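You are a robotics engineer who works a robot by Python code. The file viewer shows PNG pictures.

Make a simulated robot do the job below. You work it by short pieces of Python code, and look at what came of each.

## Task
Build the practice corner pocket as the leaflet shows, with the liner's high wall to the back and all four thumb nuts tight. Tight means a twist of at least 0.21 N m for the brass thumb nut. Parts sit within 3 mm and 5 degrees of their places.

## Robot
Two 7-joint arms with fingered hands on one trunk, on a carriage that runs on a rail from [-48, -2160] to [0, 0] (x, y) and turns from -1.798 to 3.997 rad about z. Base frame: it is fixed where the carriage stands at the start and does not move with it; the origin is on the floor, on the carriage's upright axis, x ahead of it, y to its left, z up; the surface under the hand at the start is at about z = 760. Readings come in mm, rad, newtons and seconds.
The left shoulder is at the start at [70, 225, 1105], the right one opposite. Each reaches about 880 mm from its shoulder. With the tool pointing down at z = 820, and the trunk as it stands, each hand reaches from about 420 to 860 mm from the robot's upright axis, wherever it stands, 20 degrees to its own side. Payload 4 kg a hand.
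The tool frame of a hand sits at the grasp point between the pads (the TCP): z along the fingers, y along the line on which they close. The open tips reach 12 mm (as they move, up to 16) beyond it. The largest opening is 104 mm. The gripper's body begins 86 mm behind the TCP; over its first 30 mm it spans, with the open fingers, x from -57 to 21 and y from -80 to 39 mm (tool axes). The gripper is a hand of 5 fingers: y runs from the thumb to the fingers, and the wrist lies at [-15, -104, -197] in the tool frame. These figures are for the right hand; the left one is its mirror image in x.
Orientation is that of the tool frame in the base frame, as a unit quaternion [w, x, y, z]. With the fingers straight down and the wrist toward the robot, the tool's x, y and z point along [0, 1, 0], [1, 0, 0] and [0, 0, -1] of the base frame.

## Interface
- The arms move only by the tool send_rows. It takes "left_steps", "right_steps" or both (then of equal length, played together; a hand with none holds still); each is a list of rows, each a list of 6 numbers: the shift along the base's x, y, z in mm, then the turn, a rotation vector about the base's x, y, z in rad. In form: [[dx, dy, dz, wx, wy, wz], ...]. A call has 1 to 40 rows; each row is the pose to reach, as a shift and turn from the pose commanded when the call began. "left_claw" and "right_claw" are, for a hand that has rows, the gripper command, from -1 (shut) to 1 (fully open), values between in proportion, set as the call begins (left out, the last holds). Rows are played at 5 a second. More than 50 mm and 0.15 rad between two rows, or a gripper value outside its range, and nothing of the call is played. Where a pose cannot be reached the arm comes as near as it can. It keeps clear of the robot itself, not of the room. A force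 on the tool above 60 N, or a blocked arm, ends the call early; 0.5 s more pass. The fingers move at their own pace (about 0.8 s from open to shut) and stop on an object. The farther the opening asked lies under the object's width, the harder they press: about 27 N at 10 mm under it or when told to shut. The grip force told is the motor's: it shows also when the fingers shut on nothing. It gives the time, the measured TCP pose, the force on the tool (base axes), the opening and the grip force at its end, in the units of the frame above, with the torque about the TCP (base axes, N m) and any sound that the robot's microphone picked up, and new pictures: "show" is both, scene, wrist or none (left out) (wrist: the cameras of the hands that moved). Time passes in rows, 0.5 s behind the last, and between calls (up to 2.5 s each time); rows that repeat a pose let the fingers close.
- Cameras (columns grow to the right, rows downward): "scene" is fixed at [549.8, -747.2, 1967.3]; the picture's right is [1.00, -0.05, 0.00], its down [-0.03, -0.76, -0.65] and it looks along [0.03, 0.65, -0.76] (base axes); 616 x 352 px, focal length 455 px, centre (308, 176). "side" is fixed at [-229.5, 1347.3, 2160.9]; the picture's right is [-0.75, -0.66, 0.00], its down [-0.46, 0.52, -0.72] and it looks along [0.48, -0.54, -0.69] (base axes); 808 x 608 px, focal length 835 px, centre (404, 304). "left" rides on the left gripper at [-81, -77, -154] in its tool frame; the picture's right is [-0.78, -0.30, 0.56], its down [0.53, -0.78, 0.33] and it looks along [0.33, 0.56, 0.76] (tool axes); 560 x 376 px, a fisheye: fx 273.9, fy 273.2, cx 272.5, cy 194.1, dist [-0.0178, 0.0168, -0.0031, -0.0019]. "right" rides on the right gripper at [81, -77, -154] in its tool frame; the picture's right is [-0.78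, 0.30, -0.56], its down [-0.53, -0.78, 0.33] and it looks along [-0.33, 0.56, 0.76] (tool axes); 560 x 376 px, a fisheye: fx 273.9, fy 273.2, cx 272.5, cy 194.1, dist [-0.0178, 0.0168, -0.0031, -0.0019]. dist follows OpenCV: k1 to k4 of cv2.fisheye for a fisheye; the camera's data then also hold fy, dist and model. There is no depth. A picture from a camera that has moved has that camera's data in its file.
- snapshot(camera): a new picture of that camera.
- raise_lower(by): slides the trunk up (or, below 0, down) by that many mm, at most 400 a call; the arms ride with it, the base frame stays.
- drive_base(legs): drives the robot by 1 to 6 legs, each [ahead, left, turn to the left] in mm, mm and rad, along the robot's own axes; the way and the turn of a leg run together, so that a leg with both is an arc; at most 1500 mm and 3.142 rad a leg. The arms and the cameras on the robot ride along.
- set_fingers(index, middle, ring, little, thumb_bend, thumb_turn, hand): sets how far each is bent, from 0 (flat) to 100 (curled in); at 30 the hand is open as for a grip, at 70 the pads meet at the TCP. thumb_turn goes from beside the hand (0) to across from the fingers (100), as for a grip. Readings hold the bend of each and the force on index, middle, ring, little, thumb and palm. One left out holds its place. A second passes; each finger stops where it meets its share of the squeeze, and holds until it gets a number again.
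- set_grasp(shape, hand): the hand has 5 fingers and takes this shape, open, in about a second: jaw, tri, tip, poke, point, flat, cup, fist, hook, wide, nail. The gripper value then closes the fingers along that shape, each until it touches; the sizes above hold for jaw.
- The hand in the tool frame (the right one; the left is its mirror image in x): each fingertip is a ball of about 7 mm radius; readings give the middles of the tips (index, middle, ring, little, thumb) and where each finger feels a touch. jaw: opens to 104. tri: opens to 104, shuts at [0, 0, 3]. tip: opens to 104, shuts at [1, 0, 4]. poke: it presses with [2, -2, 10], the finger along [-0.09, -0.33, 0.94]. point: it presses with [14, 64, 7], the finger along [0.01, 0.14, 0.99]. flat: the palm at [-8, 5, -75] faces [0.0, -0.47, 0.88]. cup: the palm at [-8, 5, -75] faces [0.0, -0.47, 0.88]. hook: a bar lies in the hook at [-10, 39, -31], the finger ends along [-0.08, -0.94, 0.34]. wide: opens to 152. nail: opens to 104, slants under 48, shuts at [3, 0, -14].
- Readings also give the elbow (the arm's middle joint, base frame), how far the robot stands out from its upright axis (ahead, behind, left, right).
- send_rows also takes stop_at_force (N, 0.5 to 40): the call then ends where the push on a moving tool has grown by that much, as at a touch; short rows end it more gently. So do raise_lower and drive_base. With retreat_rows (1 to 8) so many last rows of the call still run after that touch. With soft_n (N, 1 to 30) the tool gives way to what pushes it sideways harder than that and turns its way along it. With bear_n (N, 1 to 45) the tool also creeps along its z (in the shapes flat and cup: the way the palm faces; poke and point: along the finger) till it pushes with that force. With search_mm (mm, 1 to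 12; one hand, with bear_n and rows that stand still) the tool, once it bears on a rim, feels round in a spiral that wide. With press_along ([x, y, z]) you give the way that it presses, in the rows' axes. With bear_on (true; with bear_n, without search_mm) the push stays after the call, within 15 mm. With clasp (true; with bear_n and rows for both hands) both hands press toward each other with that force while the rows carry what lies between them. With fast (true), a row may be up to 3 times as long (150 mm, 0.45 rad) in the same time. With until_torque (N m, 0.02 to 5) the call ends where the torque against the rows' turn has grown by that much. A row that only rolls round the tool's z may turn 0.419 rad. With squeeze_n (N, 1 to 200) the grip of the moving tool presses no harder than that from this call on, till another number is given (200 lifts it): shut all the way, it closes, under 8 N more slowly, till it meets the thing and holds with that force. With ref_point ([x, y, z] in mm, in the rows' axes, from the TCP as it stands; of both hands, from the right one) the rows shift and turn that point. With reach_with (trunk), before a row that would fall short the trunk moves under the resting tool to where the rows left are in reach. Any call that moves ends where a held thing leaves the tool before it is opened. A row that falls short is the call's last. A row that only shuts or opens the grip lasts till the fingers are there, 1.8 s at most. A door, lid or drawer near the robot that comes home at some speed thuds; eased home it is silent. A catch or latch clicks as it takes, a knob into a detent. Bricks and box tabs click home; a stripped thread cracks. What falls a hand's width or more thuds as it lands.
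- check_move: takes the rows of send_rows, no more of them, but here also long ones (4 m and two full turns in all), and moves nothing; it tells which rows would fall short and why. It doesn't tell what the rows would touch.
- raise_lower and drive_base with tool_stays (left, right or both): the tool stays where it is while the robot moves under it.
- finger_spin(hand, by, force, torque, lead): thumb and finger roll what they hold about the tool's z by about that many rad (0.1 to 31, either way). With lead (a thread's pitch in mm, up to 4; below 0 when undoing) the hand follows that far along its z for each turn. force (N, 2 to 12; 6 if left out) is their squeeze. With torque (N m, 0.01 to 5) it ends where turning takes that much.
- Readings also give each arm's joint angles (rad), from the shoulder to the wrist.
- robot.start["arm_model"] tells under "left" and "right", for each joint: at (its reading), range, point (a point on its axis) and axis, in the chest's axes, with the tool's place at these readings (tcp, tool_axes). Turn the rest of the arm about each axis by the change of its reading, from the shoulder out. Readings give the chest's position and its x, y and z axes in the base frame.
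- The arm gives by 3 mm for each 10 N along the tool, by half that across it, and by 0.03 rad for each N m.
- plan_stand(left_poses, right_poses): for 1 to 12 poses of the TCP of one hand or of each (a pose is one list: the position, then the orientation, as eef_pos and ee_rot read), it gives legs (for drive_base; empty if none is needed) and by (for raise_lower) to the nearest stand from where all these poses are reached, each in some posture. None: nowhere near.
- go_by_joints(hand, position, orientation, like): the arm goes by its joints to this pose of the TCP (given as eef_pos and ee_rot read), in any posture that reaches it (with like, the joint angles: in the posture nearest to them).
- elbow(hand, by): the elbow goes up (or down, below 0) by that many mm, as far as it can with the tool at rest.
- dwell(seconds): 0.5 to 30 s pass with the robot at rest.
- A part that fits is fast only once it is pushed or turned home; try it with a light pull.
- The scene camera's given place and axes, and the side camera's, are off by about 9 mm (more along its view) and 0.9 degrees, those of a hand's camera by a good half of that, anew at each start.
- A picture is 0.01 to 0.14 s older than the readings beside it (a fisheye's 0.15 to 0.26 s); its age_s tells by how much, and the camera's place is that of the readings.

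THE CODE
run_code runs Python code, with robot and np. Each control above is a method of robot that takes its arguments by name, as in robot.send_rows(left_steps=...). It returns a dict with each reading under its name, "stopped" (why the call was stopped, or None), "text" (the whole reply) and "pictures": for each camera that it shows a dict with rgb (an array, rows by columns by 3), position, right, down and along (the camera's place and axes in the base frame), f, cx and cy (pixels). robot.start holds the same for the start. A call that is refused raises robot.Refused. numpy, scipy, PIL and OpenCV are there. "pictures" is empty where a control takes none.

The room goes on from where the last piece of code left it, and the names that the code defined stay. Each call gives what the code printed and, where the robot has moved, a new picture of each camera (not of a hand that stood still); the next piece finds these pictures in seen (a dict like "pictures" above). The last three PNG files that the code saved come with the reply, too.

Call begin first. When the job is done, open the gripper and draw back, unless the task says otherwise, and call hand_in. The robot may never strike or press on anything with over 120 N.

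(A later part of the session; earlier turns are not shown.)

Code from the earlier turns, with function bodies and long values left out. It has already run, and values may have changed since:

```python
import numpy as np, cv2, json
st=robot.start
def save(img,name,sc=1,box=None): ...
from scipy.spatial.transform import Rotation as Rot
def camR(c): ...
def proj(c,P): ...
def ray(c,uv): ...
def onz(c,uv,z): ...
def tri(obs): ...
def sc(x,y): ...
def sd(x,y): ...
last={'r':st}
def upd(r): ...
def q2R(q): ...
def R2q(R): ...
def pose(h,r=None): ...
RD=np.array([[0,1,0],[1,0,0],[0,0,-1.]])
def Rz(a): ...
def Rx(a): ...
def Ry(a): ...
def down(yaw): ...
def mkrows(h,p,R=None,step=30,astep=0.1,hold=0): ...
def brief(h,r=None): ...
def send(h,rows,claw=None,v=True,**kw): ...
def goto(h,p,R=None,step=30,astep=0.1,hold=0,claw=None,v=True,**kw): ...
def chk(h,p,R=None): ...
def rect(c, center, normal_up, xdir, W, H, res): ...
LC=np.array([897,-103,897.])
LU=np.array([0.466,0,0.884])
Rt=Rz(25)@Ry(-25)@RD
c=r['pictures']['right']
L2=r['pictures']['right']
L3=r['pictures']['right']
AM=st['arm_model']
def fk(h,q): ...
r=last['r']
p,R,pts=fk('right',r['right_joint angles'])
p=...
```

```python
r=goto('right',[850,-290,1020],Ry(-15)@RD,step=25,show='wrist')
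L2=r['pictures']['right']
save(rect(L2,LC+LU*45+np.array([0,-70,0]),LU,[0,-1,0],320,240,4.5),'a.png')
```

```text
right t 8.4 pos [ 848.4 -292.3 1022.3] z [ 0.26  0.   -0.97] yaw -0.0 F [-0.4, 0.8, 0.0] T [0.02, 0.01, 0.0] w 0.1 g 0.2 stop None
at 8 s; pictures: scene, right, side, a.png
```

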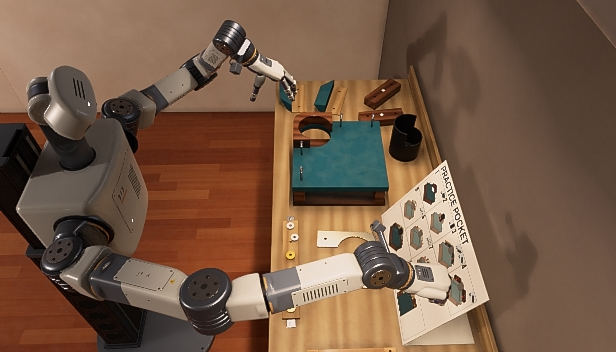

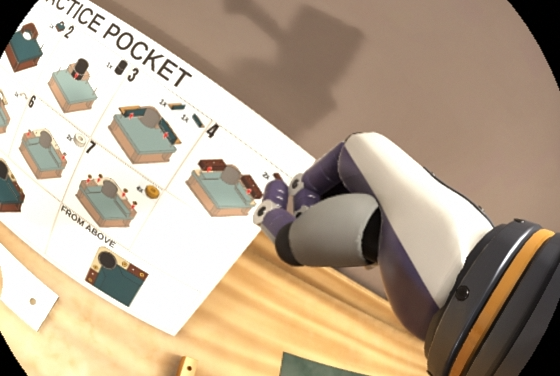

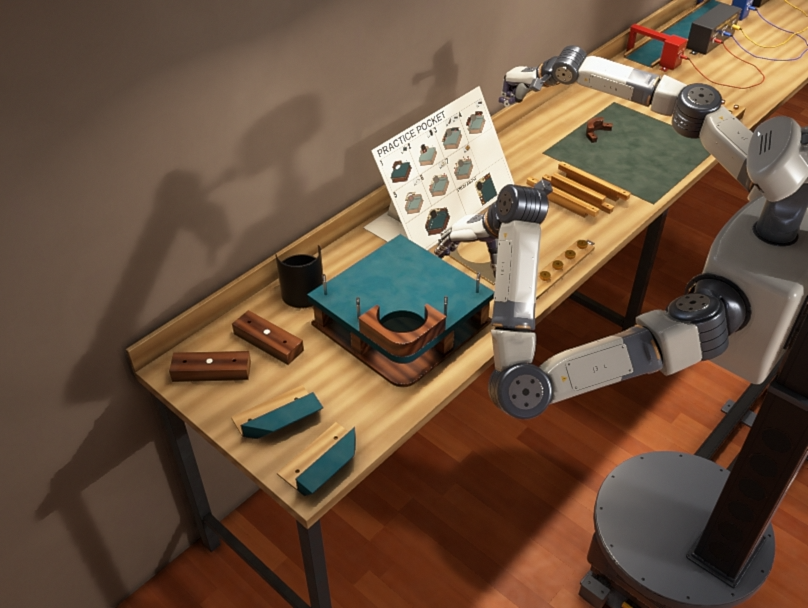

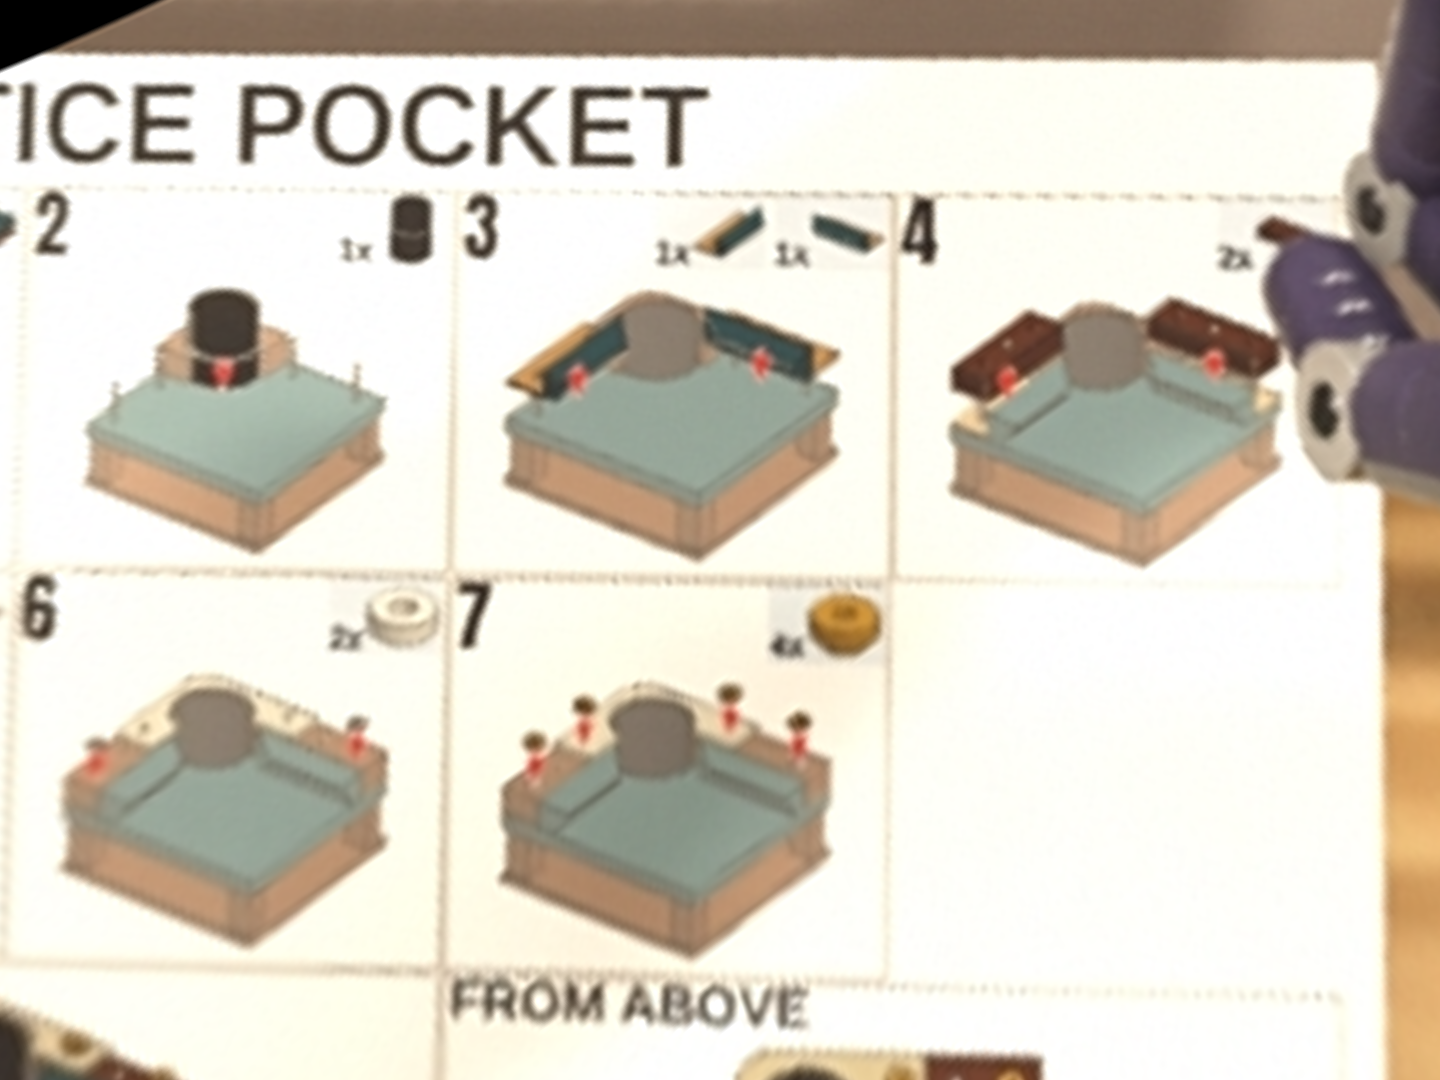

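```python
def shot(h):
    r=robot.snapshot(camera=h); c=dict(r['pictures'][h]); 
    if h in('left','right'):
        c['tp'],c['tR']=pose(h,r if (h+'_eef_pos') in r else None); c['h']=h
    return c
def topview(c,cx,cy,z,W,H,res):
    # picture right = -y, up = +x
    return rect(c,[cx,cy,z],[1,0,0],[0,-1,0],W,H,res)
r=goto('right',[600,-180,1000],RD,step=35)
V={}
V['r1']=shot('right')
upd(robot.set_grasp(shape='fist',hand='left'))
r=goto('left',[620,560,1060],down(20),step=35)
V['l1']=shot('left')
save(V['l1'],'a.png',2.5)
save(V['r1'],'b.png',2.5)
```

```text
right t 10.4 pos [ 599.9 -181.   996.6] z [ 0.01 -0.   -1.  ] yaw -0.3 F [-0.3, -0.5, -0.1] T [0.0, -0.03, -0.02] w 0.1 g 0.1 stop None
left t 14.2 pos [ 621.2  559.2 1062.8] z [-0.  0. -1.] yaw 19.6 F [0.4, -0.2, 0.4] T [0.01, -0.03, 0.01] w 0.3 g 0.0 stop None
at 14 s; pictures: scene, right, left, side, a.png, b.png
```

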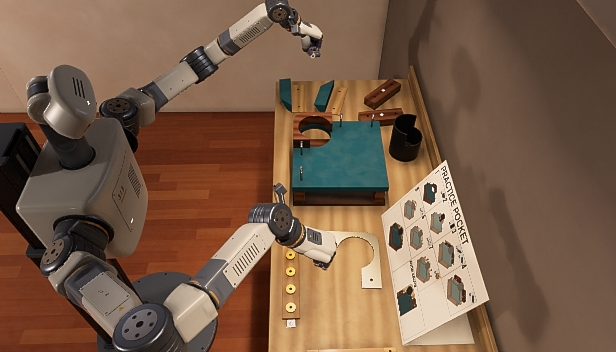

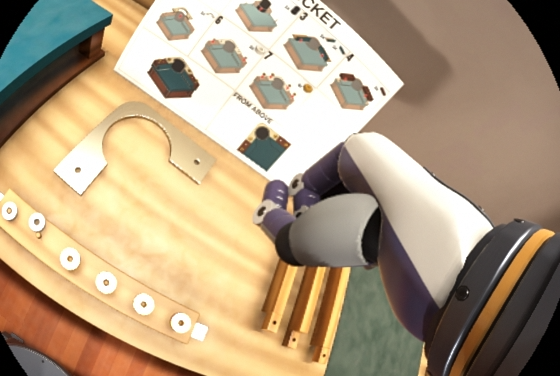

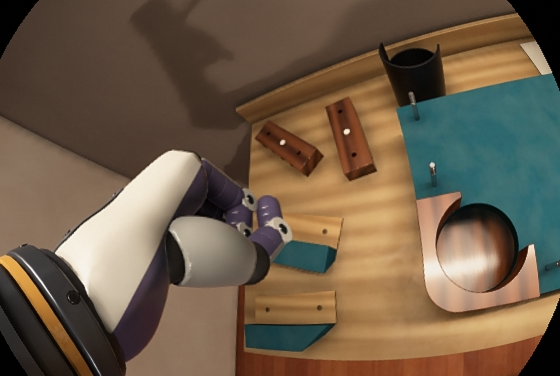

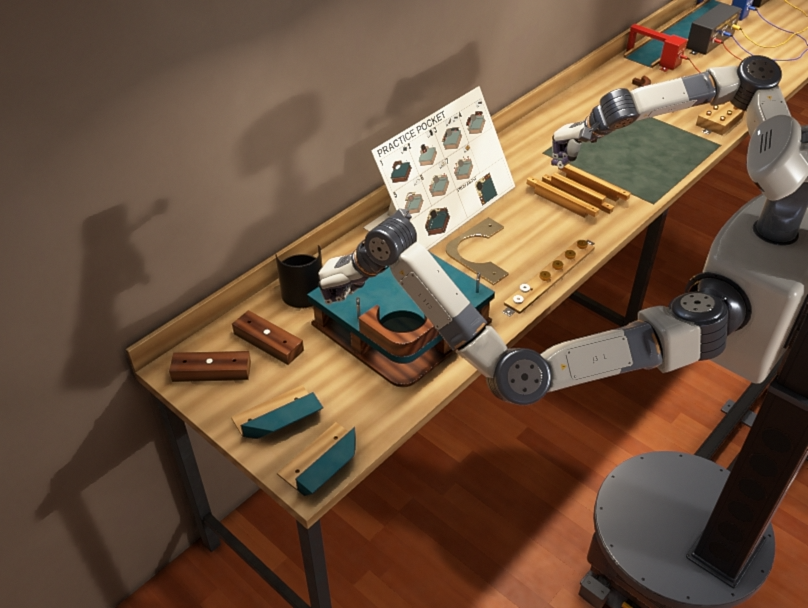

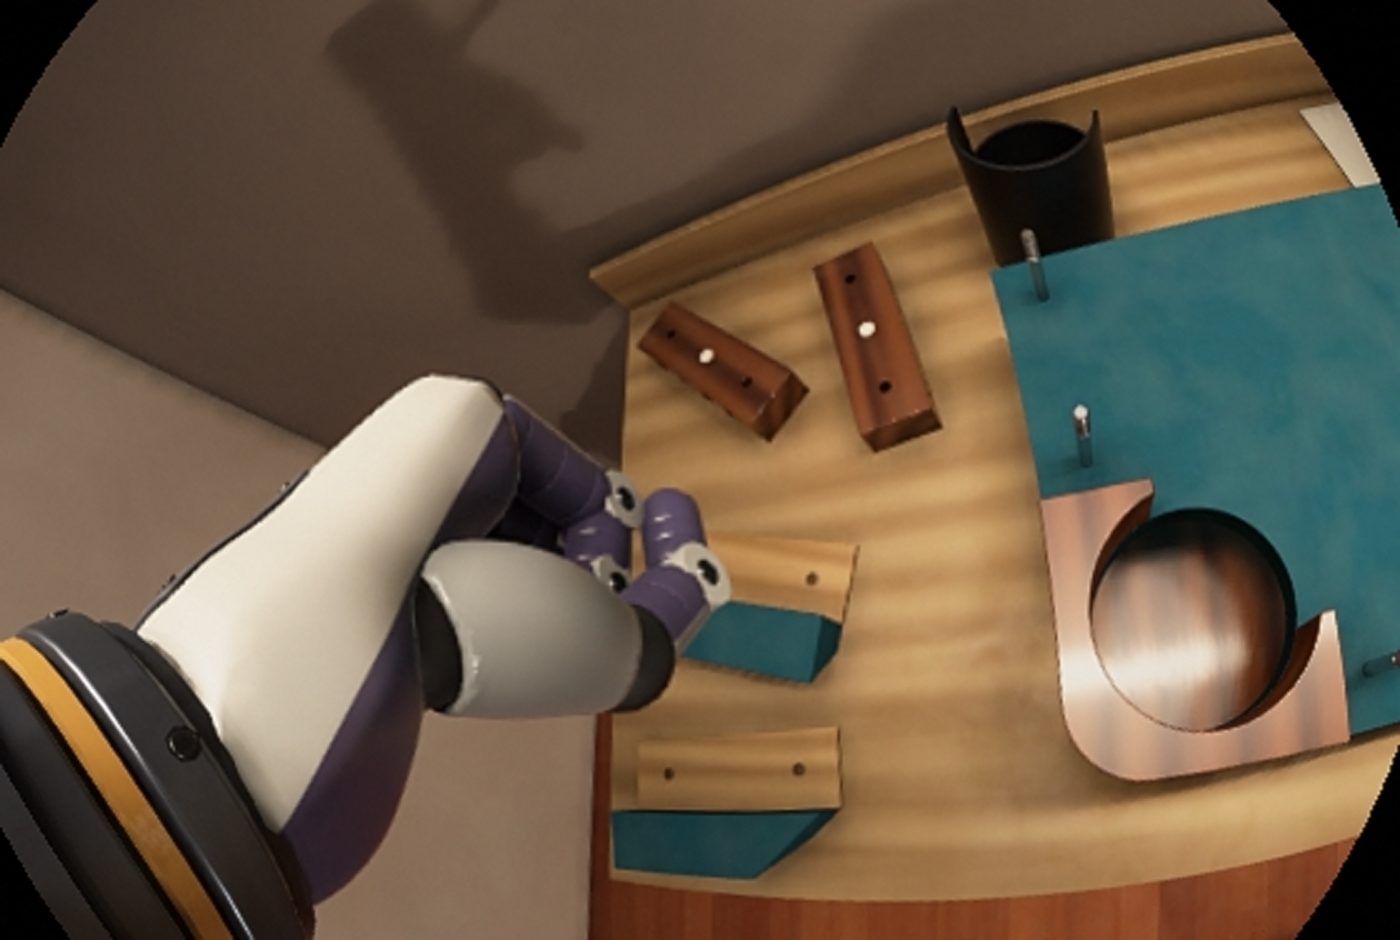

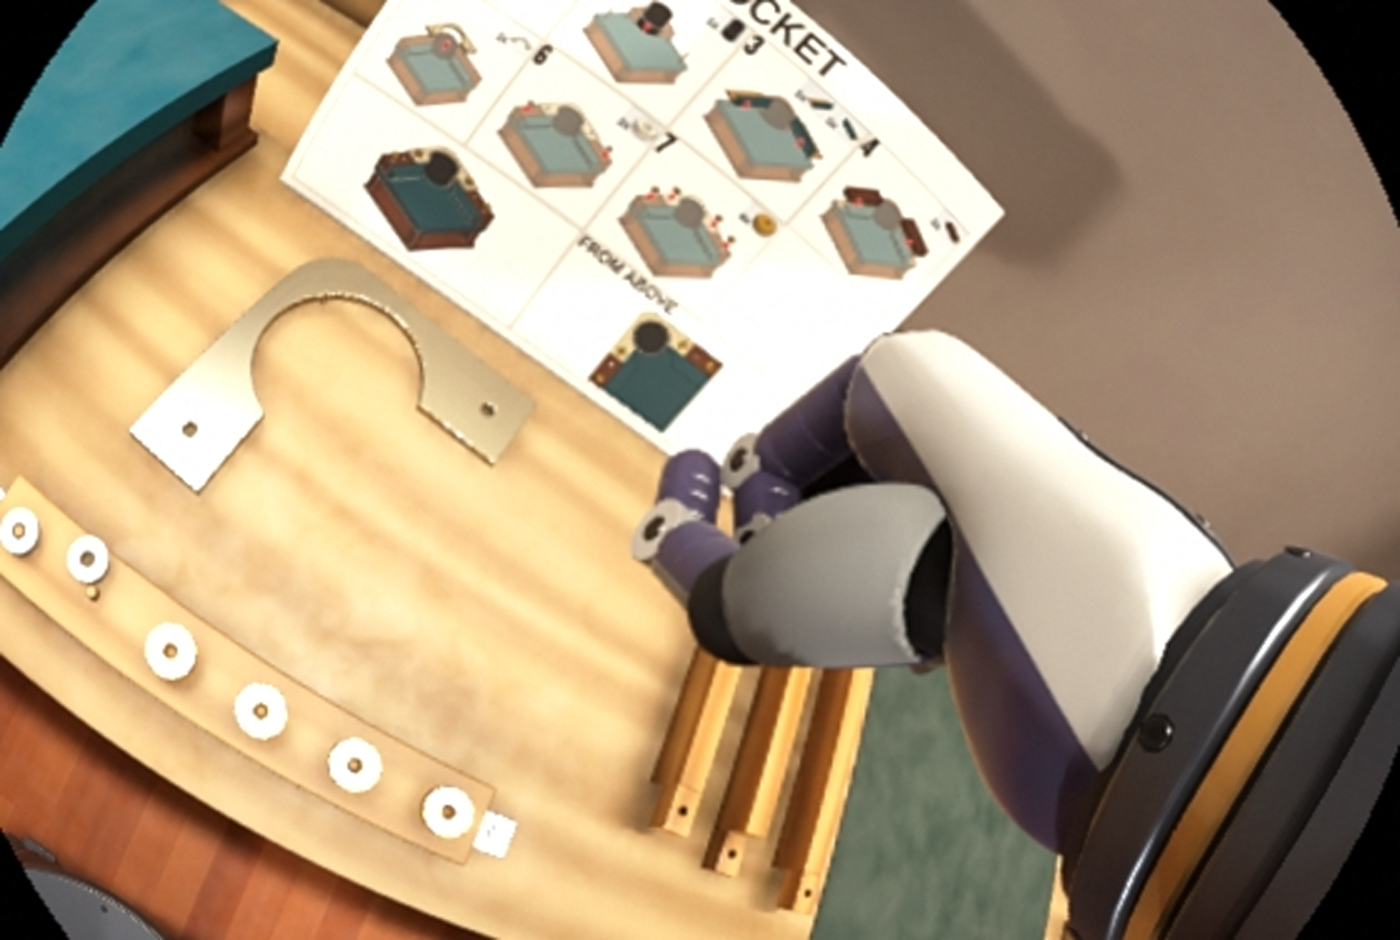

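```python
c=V['l1']
for n,uv,z in [('dot1',(867,329),790),('dot2',(706,356),790),('c1h1',(669,774),768),('c1h2',(798,769),768),('c2h',(812,578),768)]:
    print(n,onz(c,np.array(uv)/2.5-0.3,z))
def look(h,name,p,R,step=35,astep=0.1):
    r=goto(h,p,R,step=step,astep=astep)
    upd(robot.dwell(seconds=0.5))
    V[name]=shot(h); return V[name]
look('left','l2',[620,680,980],down(30))
look('left','l3',[700,480,1030],down(35))
look('left','l4',[560,470,1020],down(-10))
for k,n in zip(['l2','l3','l4'],'abc'): save(V[k],n+'.png',2.5)
```

```text
dot1 [893.21 560.91 790.  ]
dot2 [923.81 707.61 790.  ]
c1h1 [576.29 768.43 768.  ]
c1h2 [576.32 658.63 768.  ]
c2h [714.25 638.53 768.  ]
left t 15.7 pos [621.1 680.3 978. ] z [ 0.  0. -1.] yaw 30.4 F [0.7, -0.6, 0.3] T [0.01, 0.01, -0.01] w 0.3 g 0.0 stop None
left t 18.1 pos [ 696.6  478.6 1031.5] z [ 0.01  0.   -1.  ] yaw 35.0 F [0.1, 0.1, -0.7] T [-0.01, -0.01, -0.01] w 0.3 g 0.0 stop None
left t 20.8 pos [ 561.5  471.6 1020.3] z [-0.  0. -1.] yaw -10.0 F [-0.3, 0.2, 0.5] T [0.04, 0.01, 0.0] w 0.3 g 0.1 stop None
at 21 s; pictures: scene, left, side, a.png, b.png, c.png
```

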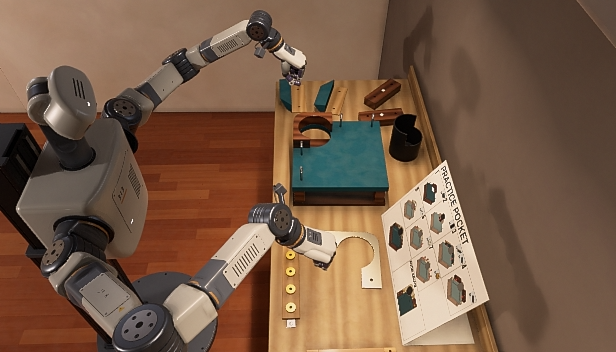

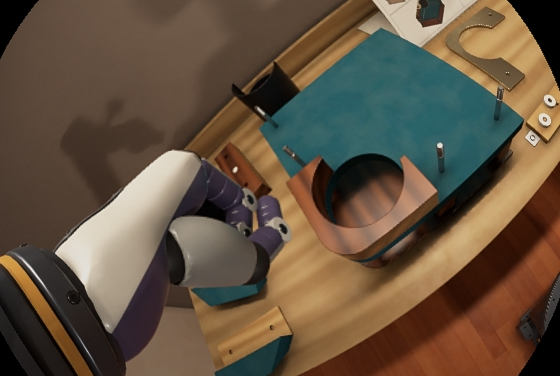

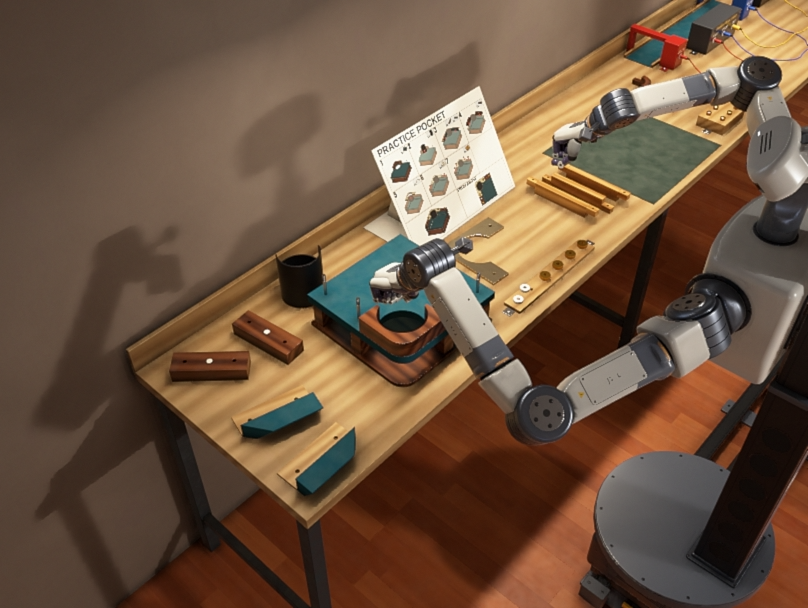

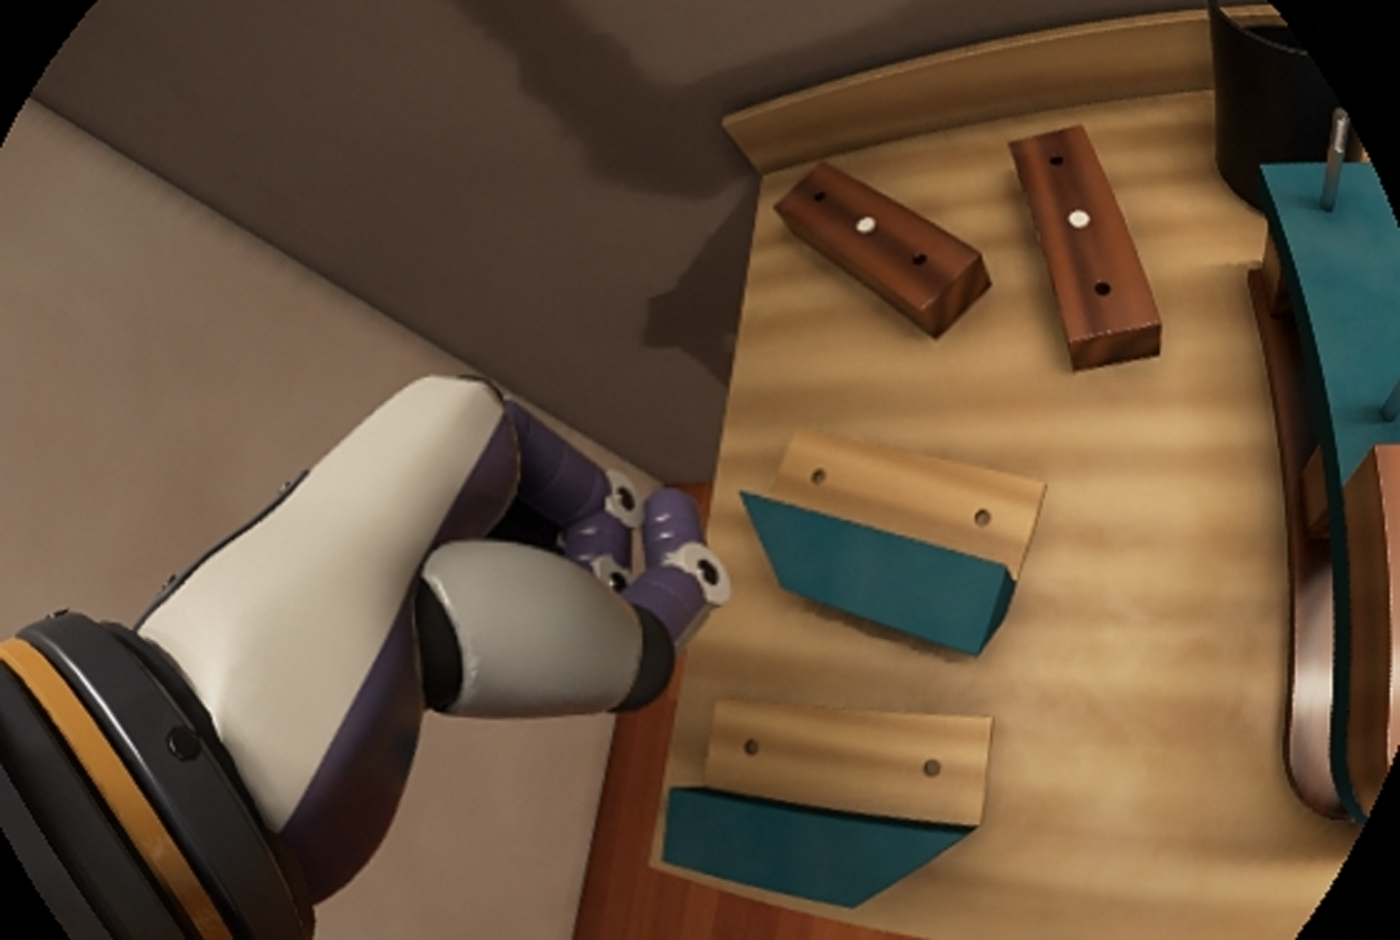

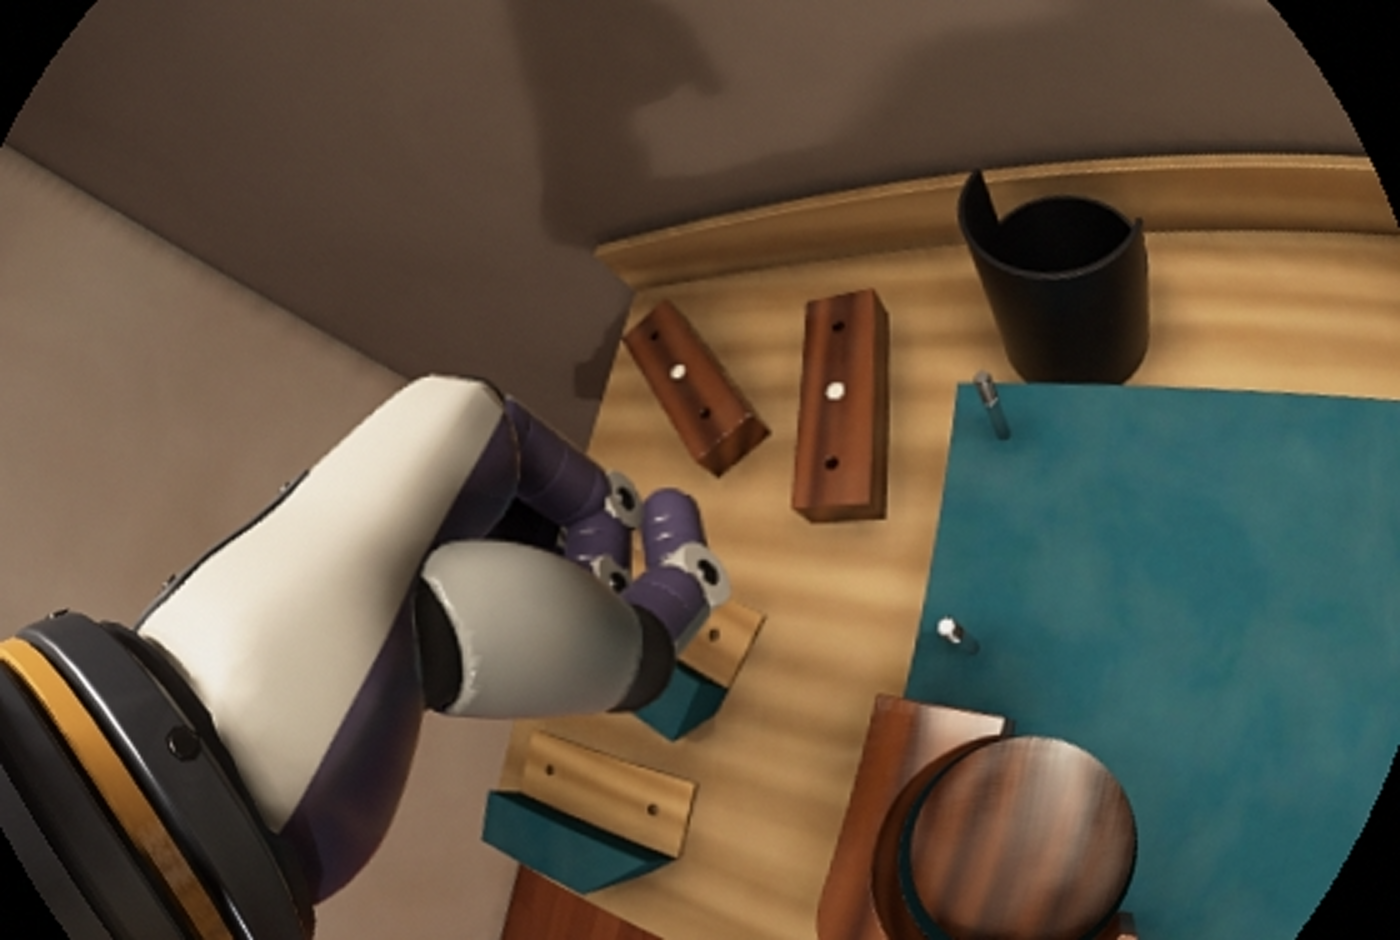

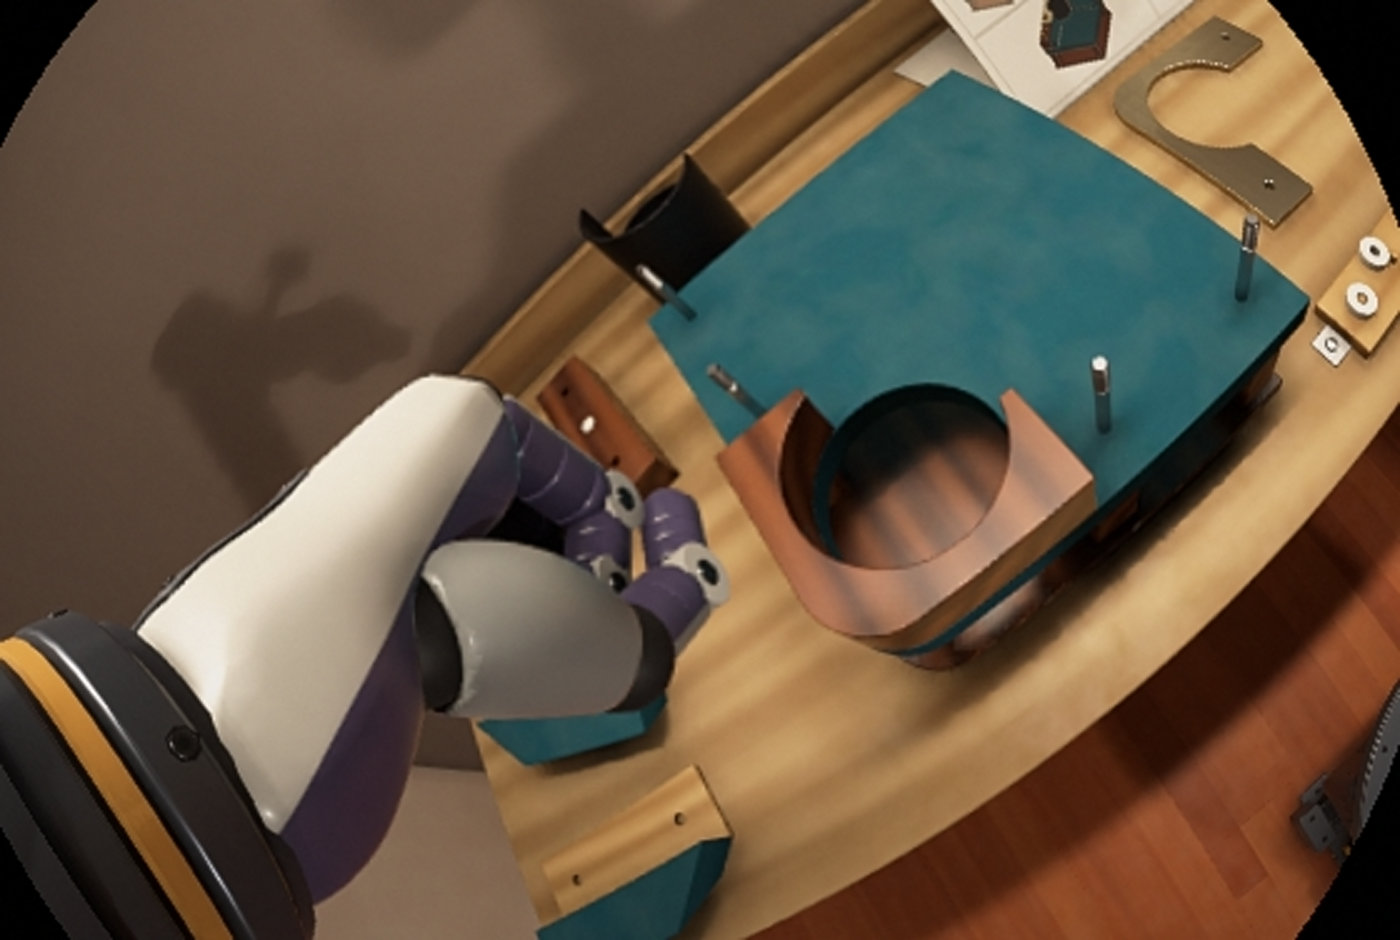

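```python
look('left','l5',[680,380,1040],down(15)@np.eye(3))
look('left','l6',[600,400,1040],down(60))
look('left','l7',[660,330,1020],Ry(12)@down(-25))
for k,n in zip(['l5','l6','l7'],'abc'): save(V[k],n+'.png',2.5)
```

```text
left t 23.0 pos [ 681.1  379.8 1038.7] z [ 0.    0.01 -1.  ] yaw 15.1 F [-0.3, -0.4, -0.2] T [-0.06, -0.02, -0.02] w 0.3 g 0.2 stop None
left t 25.5 pos [ 600.8  399.5 1041.7] z [ 0.01 -0.   -1.  ] yaw 60.2 F [0.1, 0.1, 0.2] T [0.0, 0.03, -0.02] w 0.3 g 0.1 stop None
left t 29.5 pos [ 658.4  329.7 1021.4] z [-0.21  0.   -0.98] yaw -25.5 F [-0.1, 0.1, 0.1] T [-0.03, 0.0, -0.02] w 0.3 g 0.0 stop None
at 30 s; pictures: scene, left, side, a.png, b.png, c.png
```

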